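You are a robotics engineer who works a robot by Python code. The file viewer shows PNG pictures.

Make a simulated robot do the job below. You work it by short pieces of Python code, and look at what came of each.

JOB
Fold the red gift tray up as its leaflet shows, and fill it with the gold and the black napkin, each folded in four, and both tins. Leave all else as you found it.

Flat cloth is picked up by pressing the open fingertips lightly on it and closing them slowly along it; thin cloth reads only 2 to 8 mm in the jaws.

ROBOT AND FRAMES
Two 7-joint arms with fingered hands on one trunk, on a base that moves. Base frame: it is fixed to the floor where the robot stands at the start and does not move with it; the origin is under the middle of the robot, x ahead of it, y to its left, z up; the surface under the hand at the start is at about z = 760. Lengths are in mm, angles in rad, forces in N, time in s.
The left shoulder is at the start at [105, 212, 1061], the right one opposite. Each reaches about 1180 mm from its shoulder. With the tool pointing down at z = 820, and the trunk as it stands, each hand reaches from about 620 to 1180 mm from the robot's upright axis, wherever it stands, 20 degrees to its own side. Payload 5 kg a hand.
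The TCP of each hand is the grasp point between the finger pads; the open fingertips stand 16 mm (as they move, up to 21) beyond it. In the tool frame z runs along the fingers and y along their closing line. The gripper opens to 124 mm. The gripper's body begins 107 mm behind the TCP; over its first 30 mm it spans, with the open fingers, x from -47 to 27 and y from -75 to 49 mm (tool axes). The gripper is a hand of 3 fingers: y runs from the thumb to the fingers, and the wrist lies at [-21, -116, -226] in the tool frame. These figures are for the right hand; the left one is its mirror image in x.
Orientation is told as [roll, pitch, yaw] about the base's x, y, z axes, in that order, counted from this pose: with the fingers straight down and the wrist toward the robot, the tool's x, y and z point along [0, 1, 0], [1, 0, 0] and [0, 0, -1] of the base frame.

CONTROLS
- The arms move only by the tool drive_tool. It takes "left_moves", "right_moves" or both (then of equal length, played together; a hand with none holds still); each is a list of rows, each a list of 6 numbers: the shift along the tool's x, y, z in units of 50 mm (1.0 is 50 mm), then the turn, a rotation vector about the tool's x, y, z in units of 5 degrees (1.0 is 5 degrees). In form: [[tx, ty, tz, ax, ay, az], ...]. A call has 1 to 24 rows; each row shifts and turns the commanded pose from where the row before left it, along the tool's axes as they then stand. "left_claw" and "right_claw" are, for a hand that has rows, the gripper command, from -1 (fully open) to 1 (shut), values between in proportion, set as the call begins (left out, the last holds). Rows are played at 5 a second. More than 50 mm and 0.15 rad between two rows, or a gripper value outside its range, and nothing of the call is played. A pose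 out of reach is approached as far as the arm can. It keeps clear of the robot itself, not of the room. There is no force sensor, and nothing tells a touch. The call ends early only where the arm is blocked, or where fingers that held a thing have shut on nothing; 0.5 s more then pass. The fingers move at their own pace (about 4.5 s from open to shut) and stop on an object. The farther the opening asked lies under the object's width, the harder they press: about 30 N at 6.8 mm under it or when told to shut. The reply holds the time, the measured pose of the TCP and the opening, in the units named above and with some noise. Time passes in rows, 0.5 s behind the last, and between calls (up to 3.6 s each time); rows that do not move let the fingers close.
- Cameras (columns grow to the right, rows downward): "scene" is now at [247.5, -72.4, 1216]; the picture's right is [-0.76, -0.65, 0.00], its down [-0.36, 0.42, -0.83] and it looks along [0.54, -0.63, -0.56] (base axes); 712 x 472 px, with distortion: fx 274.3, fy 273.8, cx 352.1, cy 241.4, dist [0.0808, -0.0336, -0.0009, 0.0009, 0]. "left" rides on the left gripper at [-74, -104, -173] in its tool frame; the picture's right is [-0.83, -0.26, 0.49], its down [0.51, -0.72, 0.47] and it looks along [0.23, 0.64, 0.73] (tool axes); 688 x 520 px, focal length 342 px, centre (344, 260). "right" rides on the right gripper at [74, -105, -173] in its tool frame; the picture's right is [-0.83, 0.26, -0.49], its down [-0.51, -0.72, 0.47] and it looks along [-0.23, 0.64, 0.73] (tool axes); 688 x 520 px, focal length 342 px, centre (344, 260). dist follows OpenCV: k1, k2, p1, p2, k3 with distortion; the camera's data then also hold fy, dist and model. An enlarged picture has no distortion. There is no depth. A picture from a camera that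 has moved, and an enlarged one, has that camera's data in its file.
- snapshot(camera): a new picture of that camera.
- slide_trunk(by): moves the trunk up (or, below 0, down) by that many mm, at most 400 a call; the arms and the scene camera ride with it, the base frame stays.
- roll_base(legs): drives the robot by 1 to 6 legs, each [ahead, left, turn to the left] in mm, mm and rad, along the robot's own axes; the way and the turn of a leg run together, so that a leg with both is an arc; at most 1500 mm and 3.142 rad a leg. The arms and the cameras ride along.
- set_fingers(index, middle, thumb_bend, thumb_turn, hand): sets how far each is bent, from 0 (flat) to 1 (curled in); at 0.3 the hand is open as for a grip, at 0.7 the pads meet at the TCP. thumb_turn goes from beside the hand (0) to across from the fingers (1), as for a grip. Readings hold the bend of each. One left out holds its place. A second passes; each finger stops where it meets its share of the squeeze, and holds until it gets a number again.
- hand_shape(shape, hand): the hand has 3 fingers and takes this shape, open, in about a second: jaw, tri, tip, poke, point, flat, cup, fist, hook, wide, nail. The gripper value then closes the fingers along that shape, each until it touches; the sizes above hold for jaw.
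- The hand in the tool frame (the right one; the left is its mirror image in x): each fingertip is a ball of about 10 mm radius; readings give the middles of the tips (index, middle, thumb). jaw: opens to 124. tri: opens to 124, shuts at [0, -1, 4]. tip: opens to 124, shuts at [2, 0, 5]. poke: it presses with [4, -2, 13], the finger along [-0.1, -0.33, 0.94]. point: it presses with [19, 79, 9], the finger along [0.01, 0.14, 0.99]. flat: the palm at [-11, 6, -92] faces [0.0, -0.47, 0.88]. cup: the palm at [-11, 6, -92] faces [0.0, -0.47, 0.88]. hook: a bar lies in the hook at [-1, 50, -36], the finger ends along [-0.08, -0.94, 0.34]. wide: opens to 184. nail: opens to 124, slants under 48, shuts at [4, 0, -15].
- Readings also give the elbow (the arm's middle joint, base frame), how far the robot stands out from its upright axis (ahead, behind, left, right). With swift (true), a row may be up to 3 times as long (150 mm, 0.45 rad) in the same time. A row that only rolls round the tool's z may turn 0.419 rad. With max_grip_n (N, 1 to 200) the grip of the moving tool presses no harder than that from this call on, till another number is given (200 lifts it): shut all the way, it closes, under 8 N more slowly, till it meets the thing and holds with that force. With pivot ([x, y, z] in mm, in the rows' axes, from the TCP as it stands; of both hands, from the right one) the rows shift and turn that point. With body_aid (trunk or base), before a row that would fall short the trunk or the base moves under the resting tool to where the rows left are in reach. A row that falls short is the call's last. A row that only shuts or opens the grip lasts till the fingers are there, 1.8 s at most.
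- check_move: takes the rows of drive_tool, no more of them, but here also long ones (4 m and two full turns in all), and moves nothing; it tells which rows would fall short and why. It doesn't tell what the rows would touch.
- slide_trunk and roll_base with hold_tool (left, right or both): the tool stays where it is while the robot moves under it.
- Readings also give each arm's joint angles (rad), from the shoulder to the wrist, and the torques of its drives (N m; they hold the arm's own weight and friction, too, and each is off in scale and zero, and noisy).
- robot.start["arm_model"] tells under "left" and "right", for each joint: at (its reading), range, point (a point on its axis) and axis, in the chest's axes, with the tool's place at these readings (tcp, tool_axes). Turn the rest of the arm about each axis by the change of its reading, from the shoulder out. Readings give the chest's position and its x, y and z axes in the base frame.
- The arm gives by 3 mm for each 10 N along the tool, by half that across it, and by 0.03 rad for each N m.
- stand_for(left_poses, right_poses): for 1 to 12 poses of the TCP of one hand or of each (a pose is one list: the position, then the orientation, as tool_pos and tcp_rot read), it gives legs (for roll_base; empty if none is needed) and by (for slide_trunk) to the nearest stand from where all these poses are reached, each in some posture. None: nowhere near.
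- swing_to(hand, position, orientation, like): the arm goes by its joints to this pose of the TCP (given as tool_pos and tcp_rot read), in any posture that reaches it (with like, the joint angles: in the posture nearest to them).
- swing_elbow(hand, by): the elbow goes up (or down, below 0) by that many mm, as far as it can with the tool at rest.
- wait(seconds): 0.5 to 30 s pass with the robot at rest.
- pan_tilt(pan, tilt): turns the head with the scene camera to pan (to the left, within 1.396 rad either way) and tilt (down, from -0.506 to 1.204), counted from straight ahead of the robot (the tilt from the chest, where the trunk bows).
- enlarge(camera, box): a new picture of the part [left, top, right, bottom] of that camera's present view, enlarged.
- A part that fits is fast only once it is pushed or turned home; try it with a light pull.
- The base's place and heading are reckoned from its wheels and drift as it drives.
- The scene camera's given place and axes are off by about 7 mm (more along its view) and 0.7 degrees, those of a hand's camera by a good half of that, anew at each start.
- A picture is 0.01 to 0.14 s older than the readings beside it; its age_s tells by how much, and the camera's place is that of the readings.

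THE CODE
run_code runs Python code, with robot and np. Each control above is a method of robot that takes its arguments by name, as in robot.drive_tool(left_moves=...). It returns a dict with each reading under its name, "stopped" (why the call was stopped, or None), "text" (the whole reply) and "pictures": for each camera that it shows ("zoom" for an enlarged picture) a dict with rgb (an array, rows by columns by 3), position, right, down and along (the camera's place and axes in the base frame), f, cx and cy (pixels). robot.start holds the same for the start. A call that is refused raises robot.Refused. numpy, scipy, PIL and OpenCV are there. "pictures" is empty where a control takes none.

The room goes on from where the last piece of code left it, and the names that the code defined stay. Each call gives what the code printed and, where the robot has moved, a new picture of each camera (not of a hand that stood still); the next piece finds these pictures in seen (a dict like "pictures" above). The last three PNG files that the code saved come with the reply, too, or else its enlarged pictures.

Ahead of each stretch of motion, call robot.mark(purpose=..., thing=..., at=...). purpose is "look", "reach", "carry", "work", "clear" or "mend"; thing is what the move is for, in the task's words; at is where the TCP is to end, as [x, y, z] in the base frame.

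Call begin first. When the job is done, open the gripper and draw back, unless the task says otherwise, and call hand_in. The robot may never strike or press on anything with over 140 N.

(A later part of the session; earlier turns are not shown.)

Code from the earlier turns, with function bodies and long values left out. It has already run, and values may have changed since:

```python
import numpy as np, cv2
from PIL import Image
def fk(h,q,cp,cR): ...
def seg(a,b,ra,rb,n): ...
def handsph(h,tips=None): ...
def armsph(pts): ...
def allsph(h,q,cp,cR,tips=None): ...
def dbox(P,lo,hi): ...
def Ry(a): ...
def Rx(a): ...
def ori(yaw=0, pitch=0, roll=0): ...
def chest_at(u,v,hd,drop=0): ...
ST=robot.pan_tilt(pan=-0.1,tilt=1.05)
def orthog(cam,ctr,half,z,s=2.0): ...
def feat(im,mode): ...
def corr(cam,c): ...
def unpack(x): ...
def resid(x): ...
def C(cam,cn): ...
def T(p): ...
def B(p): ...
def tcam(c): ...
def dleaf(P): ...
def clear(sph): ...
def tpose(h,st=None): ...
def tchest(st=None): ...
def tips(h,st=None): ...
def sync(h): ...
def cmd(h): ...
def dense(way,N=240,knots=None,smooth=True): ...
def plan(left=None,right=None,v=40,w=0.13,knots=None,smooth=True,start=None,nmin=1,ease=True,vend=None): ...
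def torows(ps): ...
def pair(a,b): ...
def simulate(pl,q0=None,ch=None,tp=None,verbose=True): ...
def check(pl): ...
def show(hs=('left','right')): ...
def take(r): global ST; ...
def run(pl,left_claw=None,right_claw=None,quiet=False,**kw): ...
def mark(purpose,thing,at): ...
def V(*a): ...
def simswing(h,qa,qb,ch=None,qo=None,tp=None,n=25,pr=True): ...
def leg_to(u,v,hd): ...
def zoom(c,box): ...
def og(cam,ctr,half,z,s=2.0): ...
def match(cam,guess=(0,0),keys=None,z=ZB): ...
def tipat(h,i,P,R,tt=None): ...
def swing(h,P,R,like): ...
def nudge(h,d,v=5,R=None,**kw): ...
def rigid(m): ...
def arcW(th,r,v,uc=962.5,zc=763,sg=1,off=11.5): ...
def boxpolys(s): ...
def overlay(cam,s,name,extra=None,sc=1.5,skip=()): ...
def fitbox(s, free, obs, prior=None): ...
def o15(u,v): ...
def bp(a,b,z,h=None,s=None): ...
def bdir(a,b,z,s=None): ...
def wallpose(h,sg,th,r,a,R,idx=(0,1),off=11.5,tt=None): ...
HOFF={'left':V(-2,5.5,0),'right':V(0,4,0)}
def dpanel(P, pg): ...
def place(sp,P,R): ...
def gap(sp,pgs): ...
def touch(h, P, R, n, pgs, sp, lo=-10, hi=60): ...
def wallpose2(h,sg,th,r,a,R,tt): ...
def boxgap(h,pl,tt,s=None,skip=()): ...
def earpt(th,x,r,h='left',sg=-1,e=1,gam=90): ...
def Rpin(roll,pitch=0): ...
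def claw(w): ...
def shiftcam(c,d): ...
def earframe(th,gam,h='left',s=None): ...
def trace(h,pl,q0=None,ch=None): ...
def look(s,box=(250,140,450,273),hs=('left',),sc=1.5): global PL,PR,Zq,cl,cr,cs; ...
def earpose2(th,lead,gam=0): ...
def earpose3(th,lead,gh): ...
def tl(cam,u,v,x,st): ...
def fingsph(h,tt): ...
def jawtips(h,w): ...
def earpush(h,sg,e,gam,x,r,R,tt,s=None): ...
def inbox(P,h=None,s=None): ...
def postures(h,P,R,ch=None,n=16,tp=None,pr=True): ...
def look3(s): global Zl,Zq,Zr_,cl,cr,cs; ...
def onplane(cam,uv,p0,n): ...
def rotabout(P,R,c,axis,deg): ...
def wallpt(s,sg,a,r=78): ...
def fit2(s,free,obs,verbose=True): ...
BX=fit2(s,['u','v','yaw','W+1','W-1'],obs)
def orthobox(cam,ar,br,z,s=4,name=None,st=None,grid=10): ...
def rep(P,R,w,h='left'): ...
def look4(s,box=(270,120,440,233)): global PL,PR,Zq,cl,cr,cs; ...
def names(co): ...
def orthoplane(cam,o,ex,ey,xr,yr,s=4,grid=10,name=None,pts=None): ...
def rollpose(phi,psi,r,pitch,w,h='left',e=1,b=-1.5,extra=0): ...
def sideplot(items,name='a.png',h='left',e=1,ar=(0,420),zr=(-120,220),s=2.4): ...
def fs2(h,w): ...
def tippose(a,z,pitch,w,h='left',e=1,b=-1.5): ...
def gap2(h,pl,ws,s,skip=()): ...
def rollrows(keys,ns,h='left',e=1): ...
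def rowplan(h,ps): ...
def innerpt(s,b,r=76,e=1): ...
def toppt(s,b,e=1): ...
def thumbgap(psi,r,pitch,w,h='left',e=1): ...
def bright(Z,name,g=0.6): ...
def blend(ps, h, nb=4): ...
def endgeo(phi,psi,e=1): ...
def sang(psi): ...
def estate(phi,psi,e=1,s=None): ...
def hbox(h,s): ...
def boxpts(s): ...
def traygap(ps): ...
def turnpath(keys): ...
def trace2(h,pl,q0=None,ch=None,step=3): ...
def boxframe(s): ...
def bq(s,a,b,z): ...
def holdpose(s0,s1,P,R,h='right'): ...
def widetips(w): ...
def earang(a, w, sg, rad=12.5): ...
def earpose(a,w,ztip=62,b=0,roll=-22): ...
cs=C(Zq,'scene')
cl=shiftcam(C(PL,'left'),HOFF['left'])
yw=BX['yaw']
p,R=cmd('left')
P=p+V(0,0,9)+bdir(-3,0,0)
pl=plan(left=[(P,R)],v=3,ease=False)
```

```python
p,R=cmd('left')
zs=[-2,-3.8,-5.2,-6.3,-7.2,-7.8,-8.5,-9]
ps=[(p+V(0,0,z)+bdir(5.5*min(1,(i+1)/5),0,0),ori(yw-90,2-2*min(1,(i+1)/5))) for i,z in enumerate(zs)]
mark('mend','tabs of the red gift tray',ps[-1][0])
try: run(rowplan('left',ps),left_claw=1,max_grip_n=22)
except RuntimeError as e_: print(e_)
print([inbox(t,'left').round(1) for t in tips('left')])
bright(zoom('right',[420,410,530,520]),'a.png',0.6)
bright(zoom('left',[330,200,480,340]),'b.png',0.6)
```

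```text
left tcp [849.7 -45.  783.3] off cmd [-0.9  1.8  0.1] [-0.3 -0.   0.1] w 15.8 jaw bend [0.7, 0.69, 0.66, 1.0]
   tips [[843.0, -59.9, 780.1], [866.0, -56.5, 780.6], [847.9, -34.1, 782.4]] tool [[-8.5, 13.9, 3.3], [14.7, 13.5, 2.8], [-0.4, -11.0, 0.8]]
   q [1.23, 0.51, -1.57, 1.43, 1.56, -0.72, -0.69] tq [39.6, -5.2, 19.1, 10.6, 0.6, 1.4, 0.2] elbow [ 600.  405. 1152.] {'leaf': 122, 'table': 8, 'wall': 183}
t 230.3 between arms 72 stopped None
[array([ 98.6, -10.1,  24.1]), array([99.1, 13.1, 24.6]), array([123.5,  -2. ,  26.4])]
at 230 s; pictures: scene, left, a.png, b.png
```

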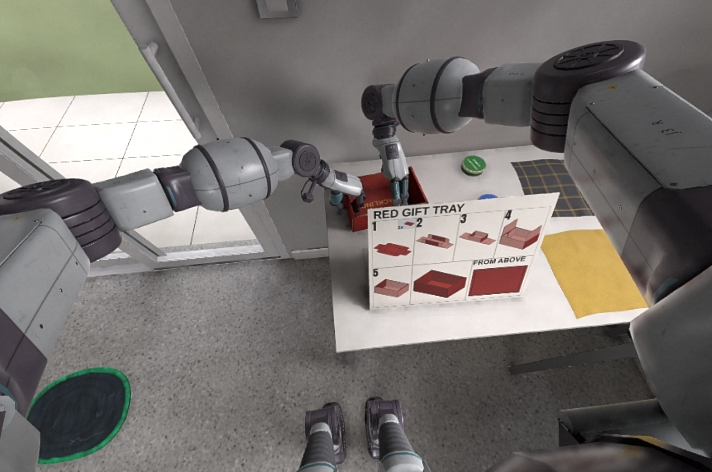

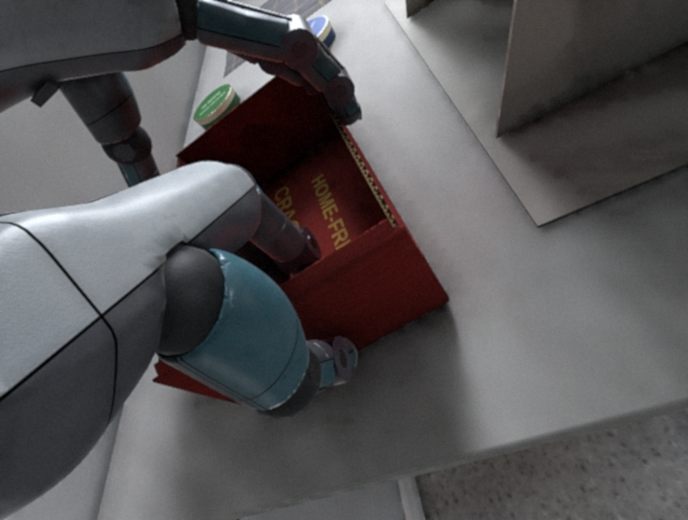

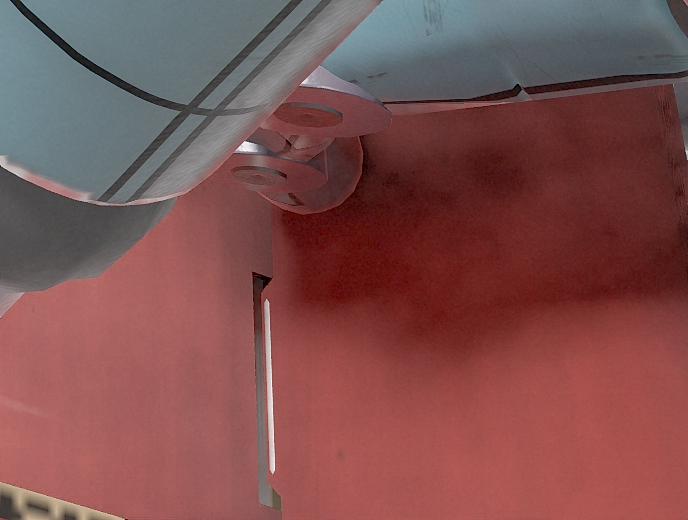

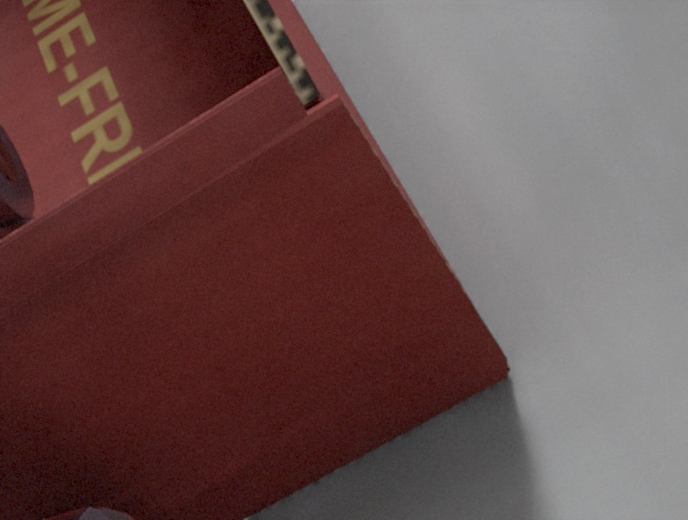

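```python
mark('mend','long walls of the red gift tray',cmd('right')[0])
take(robot.set_fingers(hand='right',index=0.15,middle=0.18,thumb_bend=0.17));show()
bright(zoom('right',[420,410,530,520]),'a.png',0.6)
bright(zoom('left',[330,200,480,340]),'b.png',0.6)
```

```text
left tcp [849.1 -46.  783.7] off cmd [-1.5  0.7  0.5] [-0.3 -0.  -0.1] w 14.4 jaw bend [0.7, 0.69, 0.67, 1.0]
   tips [[842.2, -60.1, 779.9], [866.3, -57.3, 781.2], [847.1, -35.9, 781.8]] tool [[-8.6, 13.1, 3.9], [15.6, 13.3, 2.6], [-0.7, -10.3, 1.8]]
   q [1.23, 0.5, -1.56, 1.43, 1.56, -0.72, -0.69] tq [40.7, -2.6, 18.6, 8.6, 0.1, 1.2, 0.0] elbow [ 600.  405. 1151.] {'leaf': 122, 'table': 9, 'wall': 182}
right tcp [ 875.2 -192.1  835.4] off cmd [ 2.4 -0.   3.6] [-0.  -0.6 -0.6] w 169.4 fingers bend [0.15, 0.19, 0.14, 1.0]
   tips [[779.6, -211.2, 846.5], [779.8, -183.6, 835.8], [960.2, -176.2, 837.8]] tool [[13.2, 96.8, -8.9], [-14.8, 94.6, 0.3], [-10.0, -85.8, -4.3]]
   q [1.54, 0.38, -1.93, 1.03, 1.94, -1.68, -2.58] tq [42.6, 1.3, 12.6, -3.2, 1.5, -2.0, 0.6] elbow [ 662. -368. 1258.] {'leaf': 67, 'table': 65, 'wall': 46}
t 231.4 between arms 69 stopped None
at 231 s; pictures: scene, right, a.png, b.png
```

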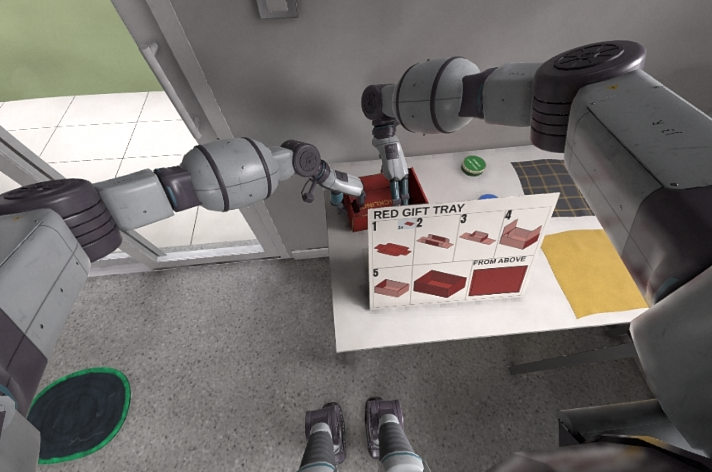

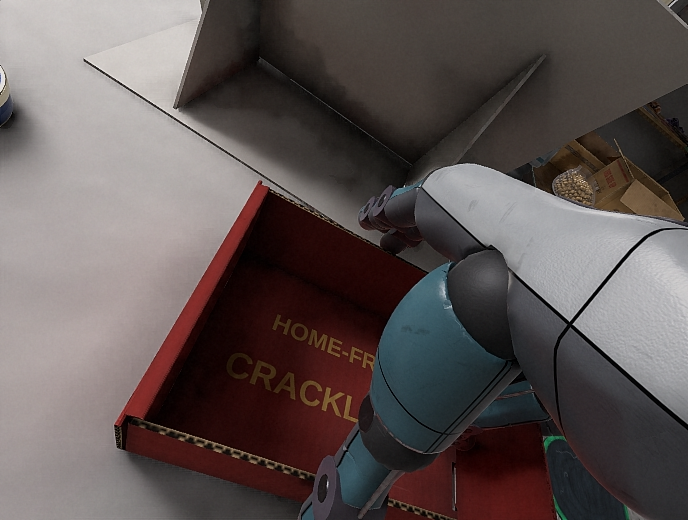

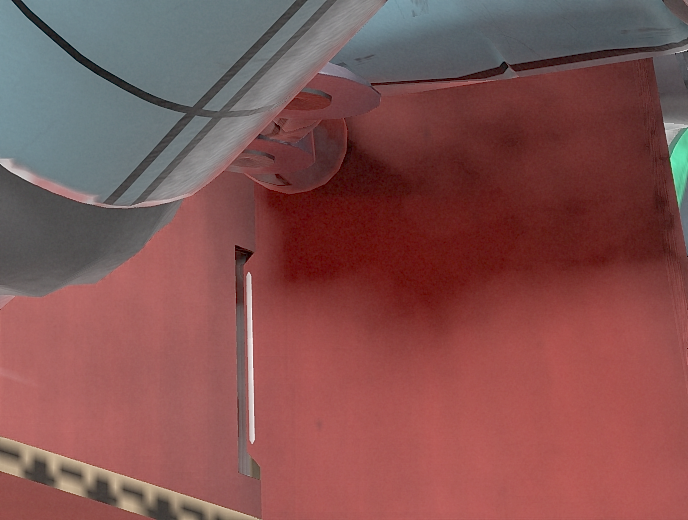

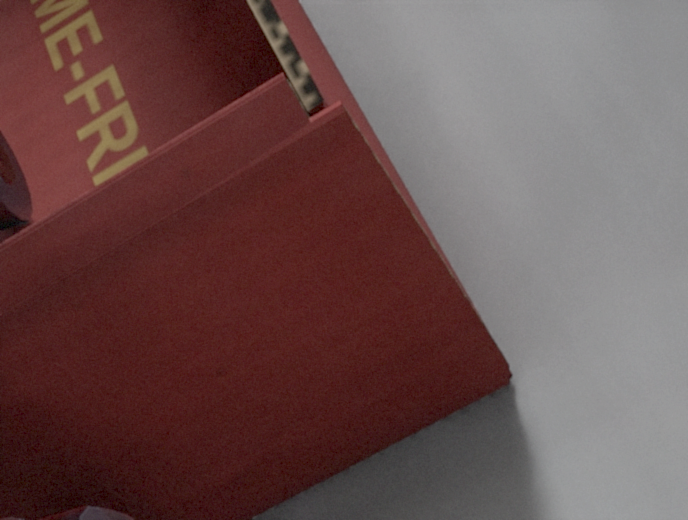

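```python
pL,RL=cmd('left');pR,RR=cmd('right')
n=6
pl={'left':[(pL+V(0,0,-10)*i/n+bdir(-1,-1,0)*i/n,RL) for i in range(n+1)],'right':[(pR+V(0,0,6)*min(1,i/3),RR) for i in range(n+1)]}
mark('work','tabs of the red gift tray',pl['left'][-1][0])
try: run(pl,left_claw=1,max_grip_n=16)
except RuntimeError as e_: print(e_)
print([inbox(t,'left').round(1) for t in tips('left')])
bright(zoom('right',[420,410,530,520]),'a.png',0.6)
bright(zoom('left',[330,200,480,340]),'b.png',0.6)
```

```text
left tcp [848.8 -49.  776.4] off cmd [-1.  -1.2  3.2] [-0.5 -0.3 -0.1] w 13.6 jaw bend [0.7, 0.7, 0.67, 1.0]
   tips [[841.4, -62.3, 773.1], [865.9, -60.2, 774.4], [847.4, -36.9, 774.3]] tool [[-9.0, 12.2, 3.4], [15.6, 13.2, 2.2], [0.1, -12.2, 2.0]]
   q [1.22, 0.5, -1.56, 1.42, 1.56, -0.71, -0.7] tq [35.1, -0.7, 14.1, 8.4, -0.3, 0.4, 0.2] elbow [ 599.  401. 1146.] {'leaf': 120, 'table': 2, 'wall': 184}
right tcp [ 874.2 -191.3  841.1] off cmd [1.4 0.8 3.3] [ 0.  -0.6 -0.5] w 162.4 fingers bend [0.15, 0.19, 0.21, 1.0]
   tips [[779.2, -209.8, 850.6], [778.8, -183.1, 841.6], [953.1, -176.7, 841.3]] tool [[12.3, 96.2, -7.2], [-14.8, 94.6, 0.3], [-8.9, -79.7, -2.0]]
   q [1.54, 0.39, -1.93, 1.04, 1.94, -1.69, -2.58] tq [43.2, 3.3, 13.7, -4.7, 1.2, -2.2, 0.9] elbow [ 662. -368. 1261.] {'leaf': 66, 'table': 69, 'wall': 47}
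t 233.0 between arms 68 stopped None
[array([ 96.4, -12. ,  17.1]), array([95.4, 12.6, 18.4]), array([120.8,  -2.9,  18.3])]
at 233 s; pictures: scene, right, left, a.png, b.png
```

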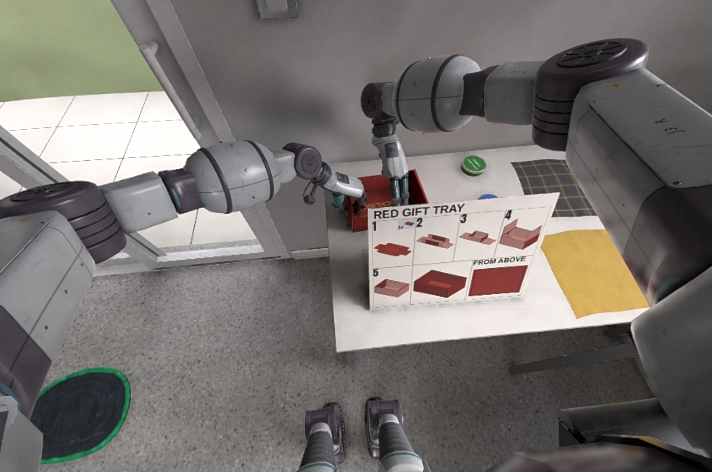

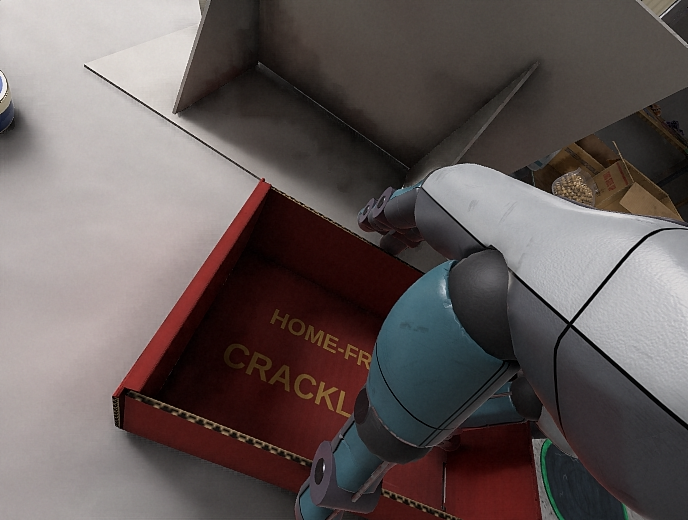

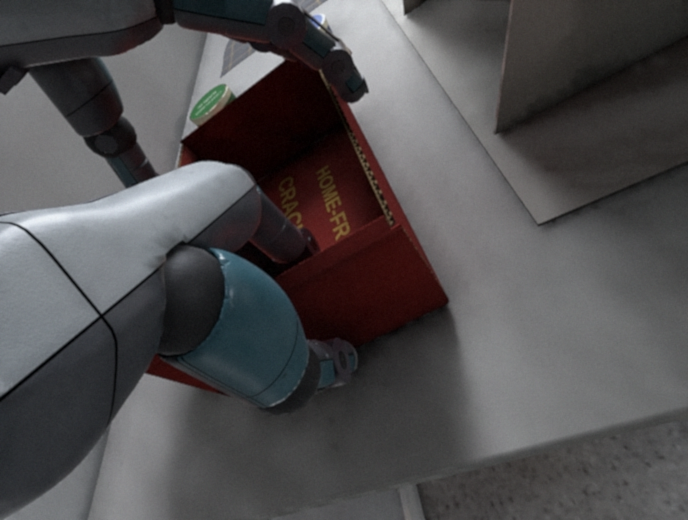

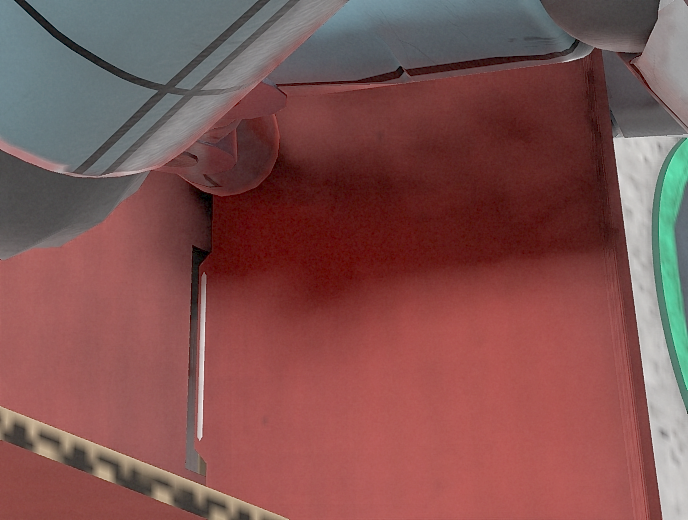

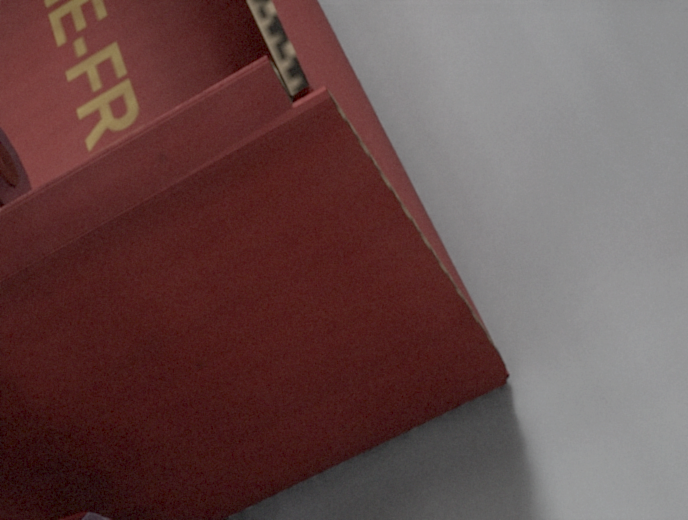

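```python
mark('clear','long walls of the red gift tray',cmd('right')[0]+V(0,0,50))
take(robot.hand_shape(shape='wide',hand='right'));show()
BX.update({'O+1':90,'S+1':90,'I+1':90,'E+1+1':90,'E-1+1':90})
look4(BX,box=(320,155,440,235))
```

```text
left tcp [849.  -49.4 776.6] off cmd [-0.7 -1.5  3.4] [-0.5 -0.3 -0.1] w 12.6 jaw bend [0.7, 0.7, 0.67, 1.0]
   tips [[841.0, -63.0, 773.7], [866.2, -60.5, 774.6], [847.6, -37.3, 774.5]] tool [[-9.7, 12.5, 3.0], [15.6, 13.2, 2.2], [0.1, -12.2, 2.0]]
   q [1.22, 0.5, -1.56, 1.42, 1.56, -0.71, -0.7] tq [35.5, -0.4, 14.7, 7.3, -0.3, 0.2, 0.1] elbow [ 600.  400. 1147.] {'leaf': 121, 'table': 4, 'wall': 183}
right tcp [ 873.7 -190.9  841.3] off cmd [0.9 1.1 3.5] [-0.  -0.3 -0.2] w 170.8 wide bend [0.21, 0.21, 0.0, 1.0]
   tips [[782.7, -204.8, 856.3], [780.7, -180.2, 853.3], [971.2, -186.0, 851.2]] tool [[7.9, 92.1, -12.7], [-16.9, 92.2, -11.0], [2.9, -97.3, -11.8]]
   q [1.54, 0.39, -1.93, 1.04, 1.94, -1.69, -2.58] tq [43.8, 3.6, 13.9, -5.4, 0.9, -1.6, 1.0] elbow [ 662. -368. 1261.] {'leaf': 69, 'table': 79, 'wall': 47}
t 233.9 between arms 70 stopped None
left [[95.8, -12.5, 17.7], [95.0, 12.7, 18.6], [120.5, -2.7, 18.5]]
right [[-36.7, -90.8, 91.3], [-12.1, -89.6, 88.3], [-41.9, 98.6, 86.2]]
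at 234 s; pictures: scene, right, a.png, b.png, c.png
```

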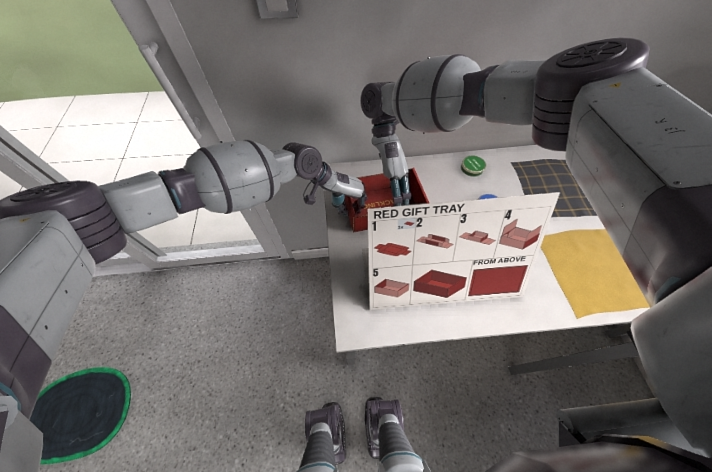

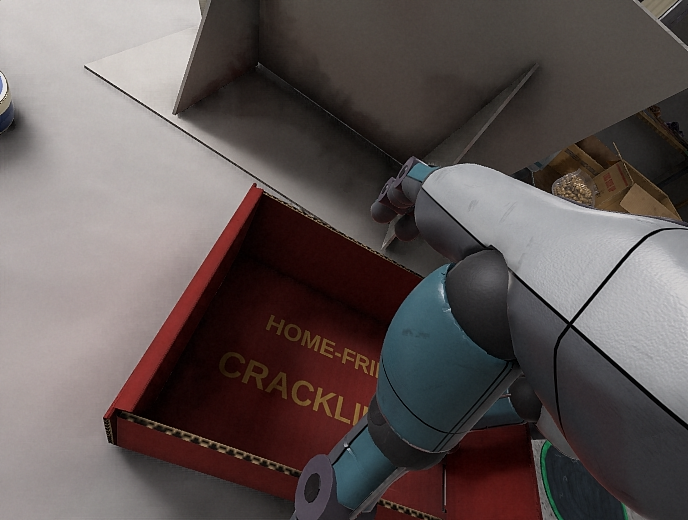

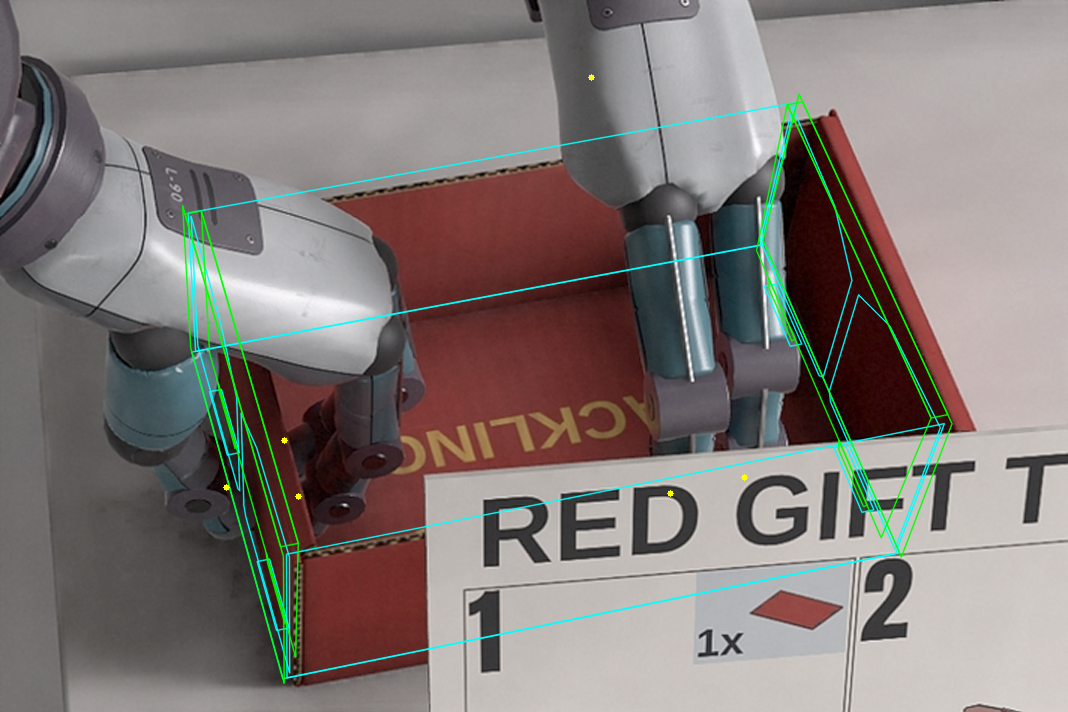

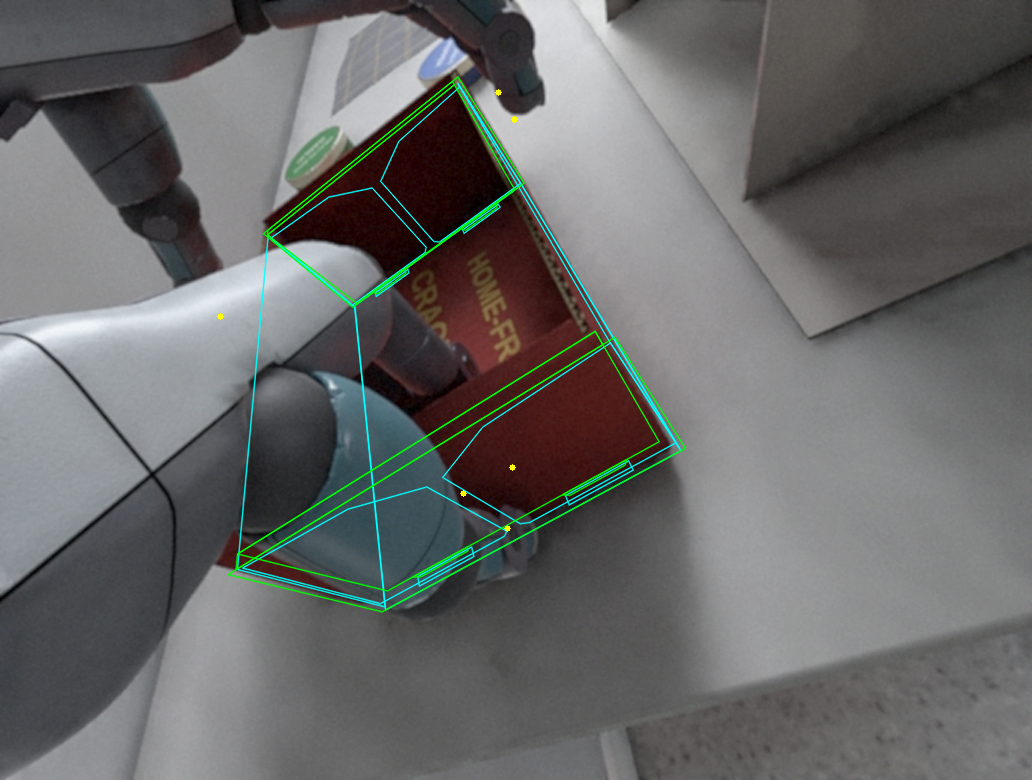

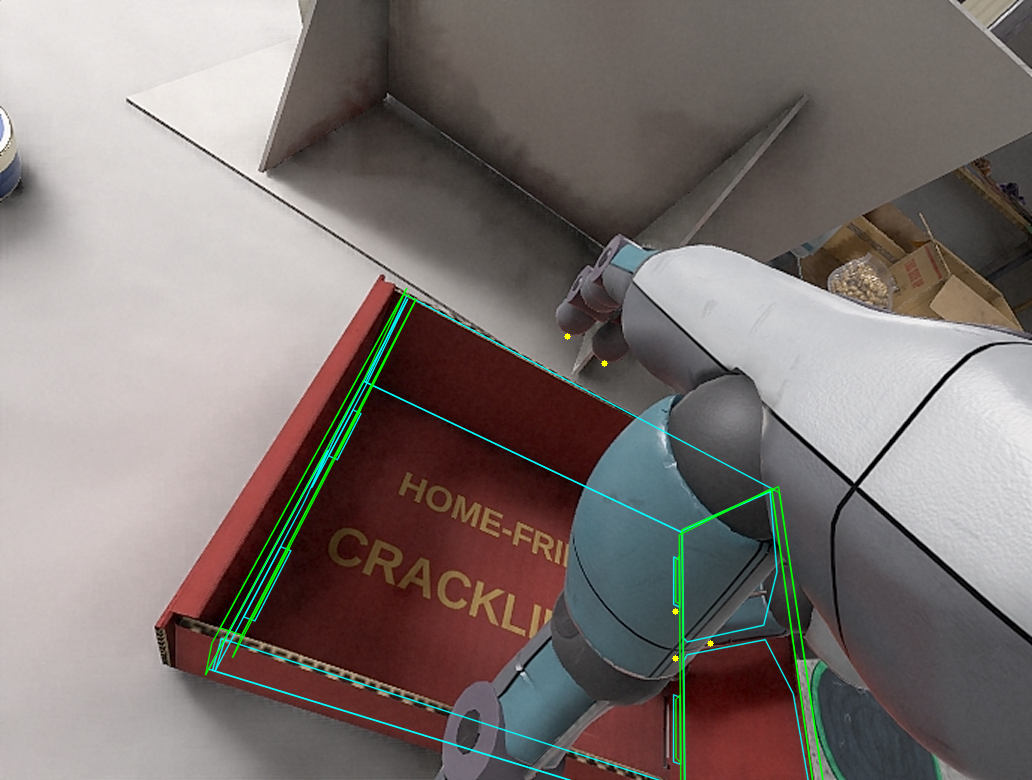

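```python
obs=[(cs,(299,559),lambda q:bq(q,117,-78.5,79)),(cs,(297,685),lambda q:bq(q,117,-78.5,-2)),(cs,(833,110),lambda q:bq(q,-117,78.5,79)),(cs,(560,161),lambda q:bq(q,-15,76.5,77.5)),
(cl,(672,452),lambda q:bq(q,118,-78.5,-2)),(cl,(604,333),lambda q:bq(q,118,-78.5,79)),(cl,(218,565),lambda q:bq(q,118,78.5,79)),(cl,(263,220),lambda q:bq(q,-117,78.5,79))]
s=fit2(BX,['u','v','yaw'],obs[:3]);s=fit2(BX,['u','v','yaw'],obs[4:]);s=fit2(BX,['u','v','yaw'],obs[:3]+obs[4:]);BX.update(s)
print([inbox(t,'left').round(1) for t in tips('left')])
PK=V(4,-2,13)-V(-0.1,-0.33,0.94)*10
def pokepose(a,b,z,yaw,pitch,roll=0):
    R=ori(yaw,pitch,roll);return bp(a,b,z+10,'right')-R@PK,R
pR,RR=cmd('right')
for b,yaw,pitch,roll in ((58,150,15,-15),(58,150,15,15),(58,120,25,0),(58,180,-10,30),(58,180,-10,-30),(-58,180,0,30),(-58,180,0,-30),(58,140,10,25)):
    g=pokepose(111,b,82,yaw,pitch,roll)
    pl=plan(right=[(pR+V(0,0,45),RR),(g[0]+V(0,0,25),g[1]),g],v=30)
    print(b,yaw,pitch,roll,'finger dir',np.round([g[1]@V(-0.1,-0.33,0.94)@bdir(*e_) for e_ in np.eye(3)],2),'wrist',inbox(g[0]+g[1]@V(-21,-116,-226)).round(0));simulate(pl)
```

```text
{'u': np.float64(863.5), 'v': np.float64(-169.1), 'yaw': np.float64(5.2)} [[-0.3, -0.3], [0.2, 0.4], [0.1, -0.1]]
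{'u': np.float64(870.2), 'v': np.float64(-166.9), 'yaw': np.float64(5.6)} [[0.0, -0.9], [-2.0, 2.4], [2.1, -1.9], [3.4, 4.4]]
{'u': np.float64(868.0), 'v': np.float64(-167.7), 'yaw': np.float64(5.5)} [[-1.8, -3.5], [-1.3, -2.9], [-2.9, -3.8], [1.7, -2.2], [-0.4, 1.1], [3.9, -3.6], [5.4, 2.3]]
[array([102. , -14.9,  17.7]), array([102.1,  10.5,  18.6]), array([127. ,  -5.8,  18.5])]
58 150 15 -15 finger dir [ 0.24  0.27 -0.93] wrist [ -5. 185. 287.]
sim right 10 rows {'leaf': 69, 'table': 76, 'wall': -16, 'err': 0, 'dq': 1} q [ 1.41  0.24 -1.67  0.65  2.34 -1.66 -2.44] elbow [ 664. -295. 1208.]
between arms -33
58 150 15 15 finger dir [-0.17 -0.03 -0.99] wrist [ 76. 242. 273.]
sim right 11 rows {'leaf': 69, 'table': 79, 'wall': -43, 'err': 211, 'dq': 3} q [ 1.4  -0.13 -1.72  0.06  2.14 -1.99 -2.25] elbow [ 659. -122. 1203.]
between arms -46
58 120 25 0 finger dir [ 0.13  0.05 -0.99] wrist [-59. 166. 254.]
sim right 13 rows {'leaf': 69, 'table': 58, 'wall': -18, 'err': 0, 'dq': 1} q [ 1.36  0.31 -1.62  0.66  2.53 -1.51 -1.98] elbow [ 649. -329. 1188.]
between arms -39
58 180 -10 30 finger dir [-0.39  0.45 -0.8 ] wrist [253. 148. 295.]
sim right 10 rows {'leaf': 69, 'table': 74, 'wall': 44, 'err': 0, 'dq': 1} q [ 1.53 -0.08 -2.07  0.69  1.8  -1.79 -2.25] elbow [ 678. -150. 1249.]
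between arms -45
58 180 -10 -30 finger dir [ 0.47  0.54 -0.7 ] wrist [  7. 124. 321.]
sim right 10 rows {'leaf': 69, 'table': 79, 'wall': 41, 'err': 0, 'dq': 1} q [ 1.44  0.43 -1.67  1.08  2.12 -1.39 -2.77] elbow [ 646. -385. 1229.]
between arms -26
-58 180 0 30 finger dir [-0.41  0.29 -0.86] wrist [240.  72. 281.]
sim right 10 rows {'leaf': 14, 'table': 79, 'wall': 46, 'err': 0, 'dq': 1} q [ 1.56  0.09 -2.04  1.08  1.94 -1.8  -1.99] elbow [ 685. -231. 1260.]
between arms -74
-58 180 0 -30 finger dir [ 0.52  0.38 -0.76] wrist [ 12.  50. 307.]
sim right 10 rows {'leaf': 2, 'table': 79, 'wall': 46, 'err': 0, 'dq': 1} q [ 1.43  0.55 -1.71  1.35  2.17 -1.42 -2.68] elbow [ 620. -439. 1227.]
between arms -11
58 140 10 25 finger dir [-0.34 -0.12 -0.93] wrist [ 82. 246. 270.]
sim right 11 rows {'leaf': 69, 'table': 74, 'wall': -42, 'err': 219, 'dq': 4} q [ 1.39 -0.21 -1.84  0.24  2.22 -1.94 -2.12] elbow [ 646.  -87. 1195.]
between arms -58
at 234 s; pictures: none, as the robot has not moved
```

```python
import io,contextlib
pk=[[*(PK+(V(18,33,-93)-PK)*t_),10.5+3.5*t_] for t_ in np.linspace(0,1,10)]
pk+=[[-18,y_,z_,15] for y_ in (0,20,38) for z_ in (-32,-55,-80)]+[[x_,y_,z_,17] for x_ in (-8,12) for y_ in (-48,-22) for z_ in (-45,-70,-95)]
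PKS=np.vstack([np.array(pk),handsph('right')])
LS=place(np.vstack([handsph('left')]+fs2('left',8)),*tpose('left'))
def sgap(A_,B_): return (np.linalg.norm(A_[:,None,:3]-B_[None,:,:3],axis=2)-A_[:,None,3]-B_[None,:,3]).min()
print(handsph('right').round(0).tolist())
ptips=np.array([PK,[-16,10,-40],[5,-20,-45]])
def quiet(f_,*a_,**k_):
    o=io.StringIO()
    with contextlib.redirect_stdout(o): r=f_(*a_,**k_)
    return r,o.getvalue()
for b,yaw,pitch,roll in ((58,100,25,0),(58,100,25,-12),(58,100,25,12),(58,100,35,0),(58,120,20,0),(58,150,0,-15),(58,180,-10,-30),(58,160,-5,-25),(58,140,10,-20),(58,130,20,-25),(58,110,30,-10)):
    g=pokepose(111,b,82,yaw,pitch,roll)
    pl=plan(right=[(pR+V(0,0,45),RR),(g[0]+V(0,0,25),g[1]),g],v=30)
    r_,o=quiet(simulate,pl,tp={'right':ptips,'left':np.array(ST['left_fingertips'])})
    print(b,yaw,pitch,roll,'dir',np.round([g[1]@V(-0.1,-0.33,0.94)@bdir(*e_) for e_ in np.eye(3)],2),'gap %.0f'%sgap(place(PKS,*g),LS),o.split('\n')[0][17:])
```

```text
[[-21.0, -116.0, -226.0, 62.0], [-21.0, -100.0, -205.0, 50.0], [-21.0, -80.0, -180.0, 42.0], [-15.0, -55.0, -150.0, 36.0], [-20.0, -30.0, -140.0, 24.0], [-19.0, -8.0, -128.0, 22.0], [-17.0, 14.0, -116.0, 19.0], [-16.0, 36.0, -104.0, 17.0], [8.0, -30.0, -140.0, 22.0], [8.0, -8.0, -128.0, 20.0], [9.0, 14.0, -116.0, 19.0], [9.0, 36.0, -104.0, 17.0], [0.0, -95.0, -185.0, 14.0], [26.0, -101.0, -185.0, 14.0], [52.0, -107.0, -184.0, 14.0], [78.0, -113.0, -184.0, 14.0], [78.0, -112.0, -182.0, 26.0]]
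58 100 25 0 dir [ 0.11  0.09 -0.99] gap 13  {'leaf': 54, 'table': 66, 'wall': 6, 'err': 0, 'dq': 1} q [ 1.32  0.52 -1.59  1.03  2.57 -1.07 -1.77] elbow [ 611. -425. 1188.]
58 100 25 -12 dir [ 0.12  0.3  -0.95] gap 4  {'leaf': 33, 'table': 66, 'wall': 23, 'err': 0, 'dq': 1} q [ 1.29  0.6  -1.55  1.17  2.54 -0.93 -1.92] elbow [ 590. -458. 1183.]
58 100 25 12 dir [ 0.09 -0.12 -0.99] gap 21  {'leaf': 69, 'table': 66, 'wall': -14, 'err': 0, 'dq': 1} q [ 1.34  0.42 -1.62  0.84  2.61 -1.24 -1.64] elbow [ 630. -383. 1186.]
58 100 35 0 dir [ 0.28  0.08 -0.96] gap 14  {'leaf': 31, 'table': 66, 'wall': -4, 'err': 0, 'dq': 1} q [ 1.25  0.49 -1.52  0.91  2.71 -1.2  -1.9 ] elbow [ 604. -413. 1161.]
58 120 20 0 dir [ 0.05  0.09 -1.  ] gap 13  {'leaf': 91, 'table': 66, 'wall': -10, 'err': 0, 'dq': 1} q [ 1.39  0.34 -1.65  0.76  2.48 -1.42 -1.93] elbow [ 649. -345. 1200.]
58 150 0 -15 dir [ 0.09  0.47 -0.88] gap -15  {'leaf': 119, 'table': 66, 'wall': 29, 'err': 0, 'dq': 1} q [ 1.47  0.39 -1.71  1.04  2.18 -1.33 -2.24] elbow [ 654. -368. 1237.]
58 180 -10 -30 dir [ 0.47  0.54 -0.7 ] gap -23  {'leaf': 109, 'table': 66, 'wall': 41, 'err': 0, 'dq': 1} q [ 1.44  0.43 -1.67  1.08  2.12 -1.39 -2.77] elbow [ 646. -385. 1229.]
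58 160 -5 -25 dir [ 0.25  0.57 -0.78] gap -21  {'leaf': 105, 'table': 66, 'wall': 43, 'err': 0, 'dq': 1} q [ 1.45  0.46 -1.68  1.13  2.15 -1.27 -2.44] elbow [ 641. -398. 1231.]
58 140 10 -20 dir [ 0.19  0.42 -0.89] gap -4  {'leaf': 98, 'table': 66, 'wall': 19, 'err': 0, 'dq': 1} q [ 1.4   0.42 -1.64  0.98  2.33 -1.33 -2.29] elbow [ 641. -383. 1213.]
58 130 20 -25 dir [ 0.3   0.42 -0.86] gap -2  {'leaf': 70, 'table': 66, 'wall': 17, 'err': 0, 'dq': 1} q [ 1.33  0.46 -1.56  0.95  2.47 -1.32 -2.35] elbow [ 624. -400. 1188.]
58 110 30 -10 dir [ 0.25  0.21 -0.95] gap 8  {'leaf': 49, 'table': 66, 'wall': 4, 'err': 0, 'dq': 1} q [ 1.29  0.48 -1.54  0.92  2.61 -1.25 -2.05] elbow [ 614. -406. 1173.]
at 234 s; pictures: none, as the robot has not moved
```

```python
G=pokepose(111.5,57,81,95,24,5)
w1=(pR+V(0,0,50),RR)
ways=[(V(858,-165,905),ori(150,6,0)),(V(880,-120,895),ori(112,18,3)),(G[0]+V(0,0,22),G[1])]
pl=plan(right=[w1]+ways,v=30);print(len(pl['right']))
simulate(pl,tp={'right':ptips,'left':np.array(ST['left_fingertips'])});trace2('right',pl,step=4)
print([round(sgap(place(PKS,*g),LS)) for g in pl['right']],round(sgap(place(PKS,*G),LS)))
pg=hbox('right',BX);pgs=[v for k,v in pg.items() if k[0] in 'WEOSIf'];print([round(gap(place(PKS,*g),pgs)) for g in pl['right']])
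```

```text
18
sim right 17 rows {'leaf': 66, 'table': 66, 'wall': 40, 'err': 0, 'dq': 1} q [ 1.36  0.55 -1.63  1.09  2.59 -1.01 -1.62] elbow [ 612. -439. 1206.]
between arms -4
0 [1.56, 0.4, -1.93, 1.06, 1.95, -1.71, -2.58] el [ 661. -372. 1269.] e 0.0 0.000
4 [1.58, 0.48, -1.85, 1.12, 2.12, -1.67, -2.31] el [ 650. -409. 1284.] e 0.0 0.000
8 [1.52, 0.56, -1.77, 1.14, 2.31, -1.49, -2.0] el [ 629. -443. 1265.] e 0.0 0.000
12 [1.44, 0.61, -1.69, 1.13, 2.49, -1.25, -1.75] el [ 610. -462. 1237.] e 0.0 0.000
16 [1.36, 0.55, -1.63, 1.09, 2.59, -1.01, -1.62] el [ 612. -439. 1206.] e 0.0 0.000 
 max err 0.0 max dq/row 0.09
[57, 57, 62, 65, 62, 57, 51, 46, 41, 38, 36, 32, 24, 12, -3, 4, 11, 16] 13
[27, 41, 64, 77, 77, 76, 74, 73, 74, 75, 77, 78, 73, 68, 52, 34, 24, 21]
at 234 s; pictures: none, as the robot has not moved
```

```python
ways=[(V(862,-175,905),ori(150,6,0)),(V(915,-140,895),ori(108,18,3)),(G[0]+V(0,0,20),G[1])]
pl=plan(right=[w1]+ways,v=30)
simulate(pl,tp={'right':ptips,'left':np.array(ST['left_fingertips'])})
gs=[round(sgap(place(PKS,*g),LS)) for g in pl['right']];print(gs)
if min(gs)>8:
    mark('reach','top of the second inner wall',G[0])
    run(plan(right=[w1],v=22))
    take(robot.hand_shape(shape='poke',hand='right'));show(('right',))
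    run(plan(right=ways,v=30))
    look4(BX,box=(320,140,440,220))
```

```text
sim right 17 rows {'leaf': 65, 'table': 66, 'wall': 30, 'err': 0, 'dq': 1} q [ 1.36  0.55 -1.63  1.09  2.59 -1.01 -1.63] elbow [ 612. -438. 1205.]
between arms 15
[57, 57, 63, 65, 63, 59, 55, 50, 48, 47, 45, 46, 50, 43, 24, 17, 16, 16]
right tcp [ 874.3 -191.3  890.6] off cmd [1.5 0.7 2.8] [ 0.  -0.4 -0.4] w 183.8 wide bend [0.14, 0.16, 0.0, 1.0]
   tips [[774.0, -205.4, 911.3], [771.8, -181.7, 909.6], [977.2, -183.2, 906.4]] tool [[7.9, 101.4, -18.4], [-16.0, 101.9, -17.9], [0.2, -102.9, -17.8]]
   q [1.6, 0.42, -1.92, 1.12, 1.97, -1.73, -2.54] tq [44.3, 1.9, 15.0, -6.6, 0.8, -1.6, 0.8] elbow [ 661. -384. 1291.] {'leaf': 68, 'table': 135, 'wall': 47}
t 236.1 between arms 92 stopped None
right tcp [ 874.4 -191.3  890.6] off cmd [1.6 0.8 2.8] [ 0.  -0.4 -0.4] w 0.0 poke bend [0.65, 0.9, 1.0, 0.94]
   tips [[864.3, -195.6, 885.5], [878.3, -175.2, 940.0], [875.9, -202.6, 938.3]] tool [[3.3, 10.3, 5.5], [-13.2, -4.1, -50.2], [13.9, 0.2, -47.0]]
   q [1.6, 0.42, -1.92, 1.12, 1.97, -1.73, -2.54] tq [44.8, 2.9, 13.7, -4.8, 0.8, -1.6, 0.9] elbow [ 661. -384. 1291.] {'leaf': 140, 'table': 114, 'wall': 46}
t 237.7 between arms 82 stopped None
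right tcp [921.8 -49.  882.1] off cmd [2.3 0.4 3.8] [ 0.  -0.2 -0.1] w 0.0 poke bend [0.71, 0.93, 1.0, 1.0]
   tips [[917.5, -46.8, 879.3], [941.5, -73.9, 931.1], [919.7, -73.4, 926.3]] tool [[3.9, 1.1, 3.9], [-13.3, -3.8, -56.7], [7.9, -4.3, -49.7]]
   q [1.29, 0.55, -1.48, 1.09, 2.45, -1.05, -1.56] tq [40.4, 6.1, 16.6, 1.1, 1.8, -0.4, 0.9] elbow [ 603. -438. 1182.] {'leaf': 54, 'table': 108, 'wall': 66}
t 241.4 between arms 19 stopped None
left [[101.8, -14.3, 17.6], [102.4, 10.5, 17.9], [126.4, -6.8, 18.5]]
right [[111.6, 60.4, 114.3], [82.3, 81.7, 166.1], [84.9, 60.0, 161.3]]
at 241 s; pictures: scene, right, a.png, b.png, c.png
```

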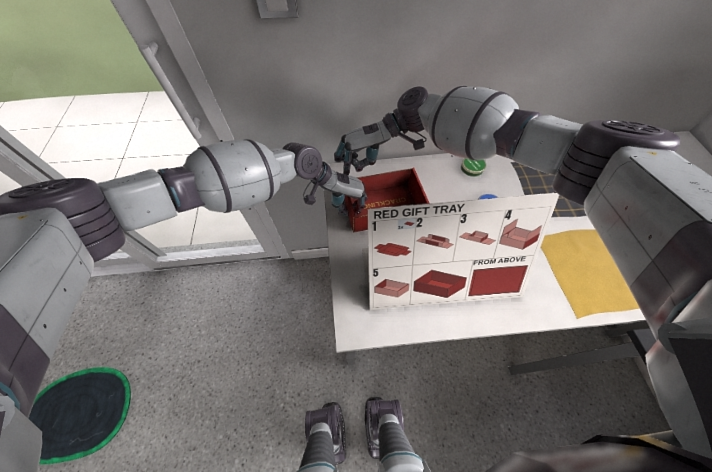

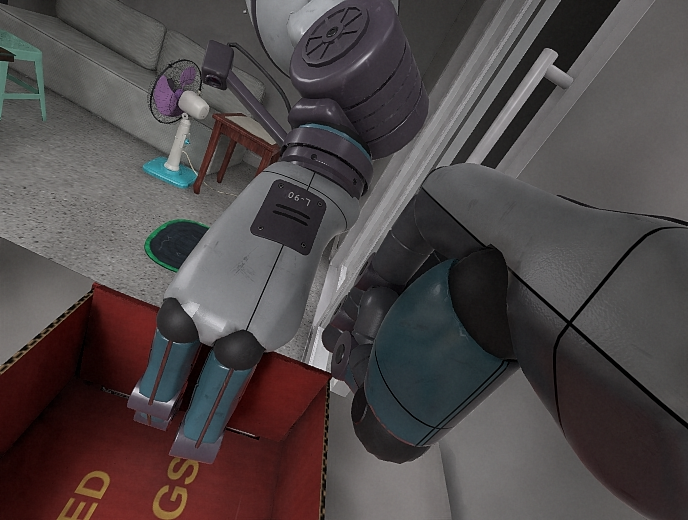

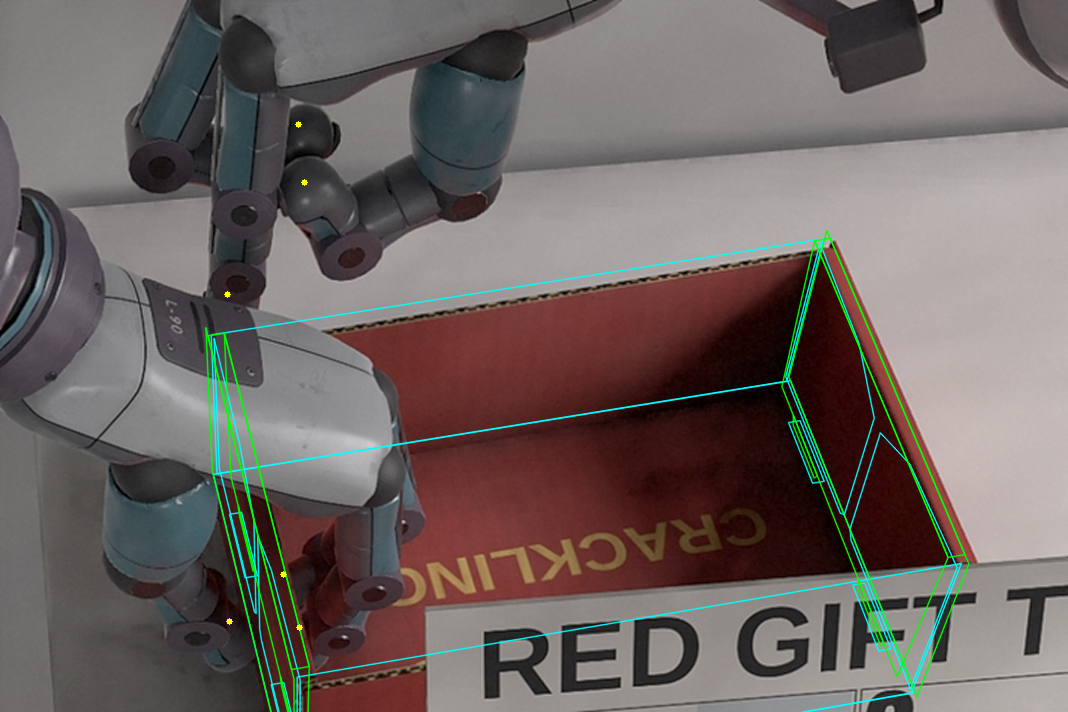

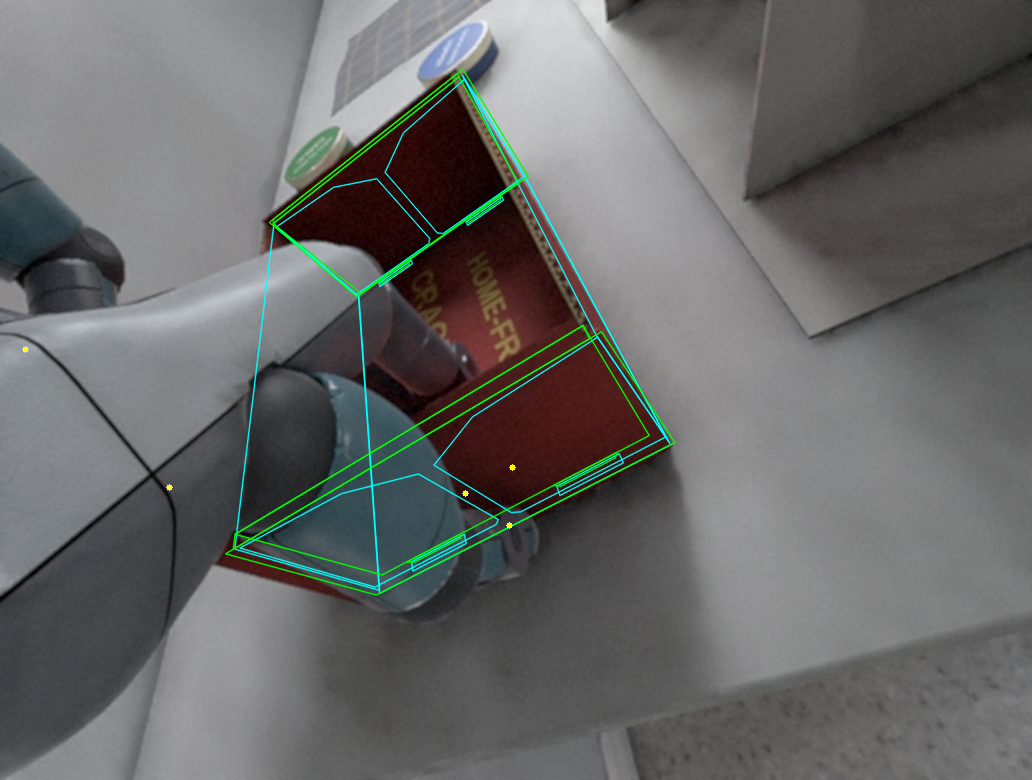

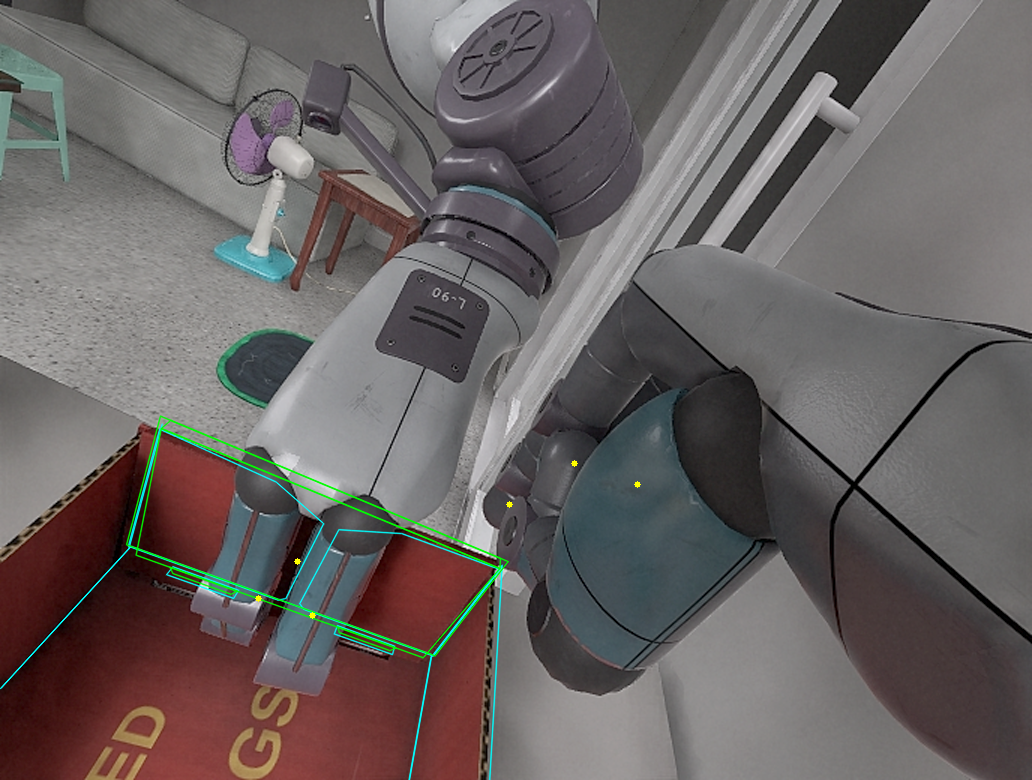

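```python
sync('right')
Zr=zoom('right',[40,260,380,520]);c3=shiftcam(C(Zr,'right'),HOFF['right']);overlay(c3,{'u':0,'v':0,'z':0,'yaw':0},'a.png',tips('right')[:1]-HOFF['right'])
im=np.array(Image.open('a.png'));Image.fromarray(np.clip((im/255.)**0.6*255,0,255).astype(np.uint8)).save('a.png')
```

```text
at 241 s; pictures: a.png
```

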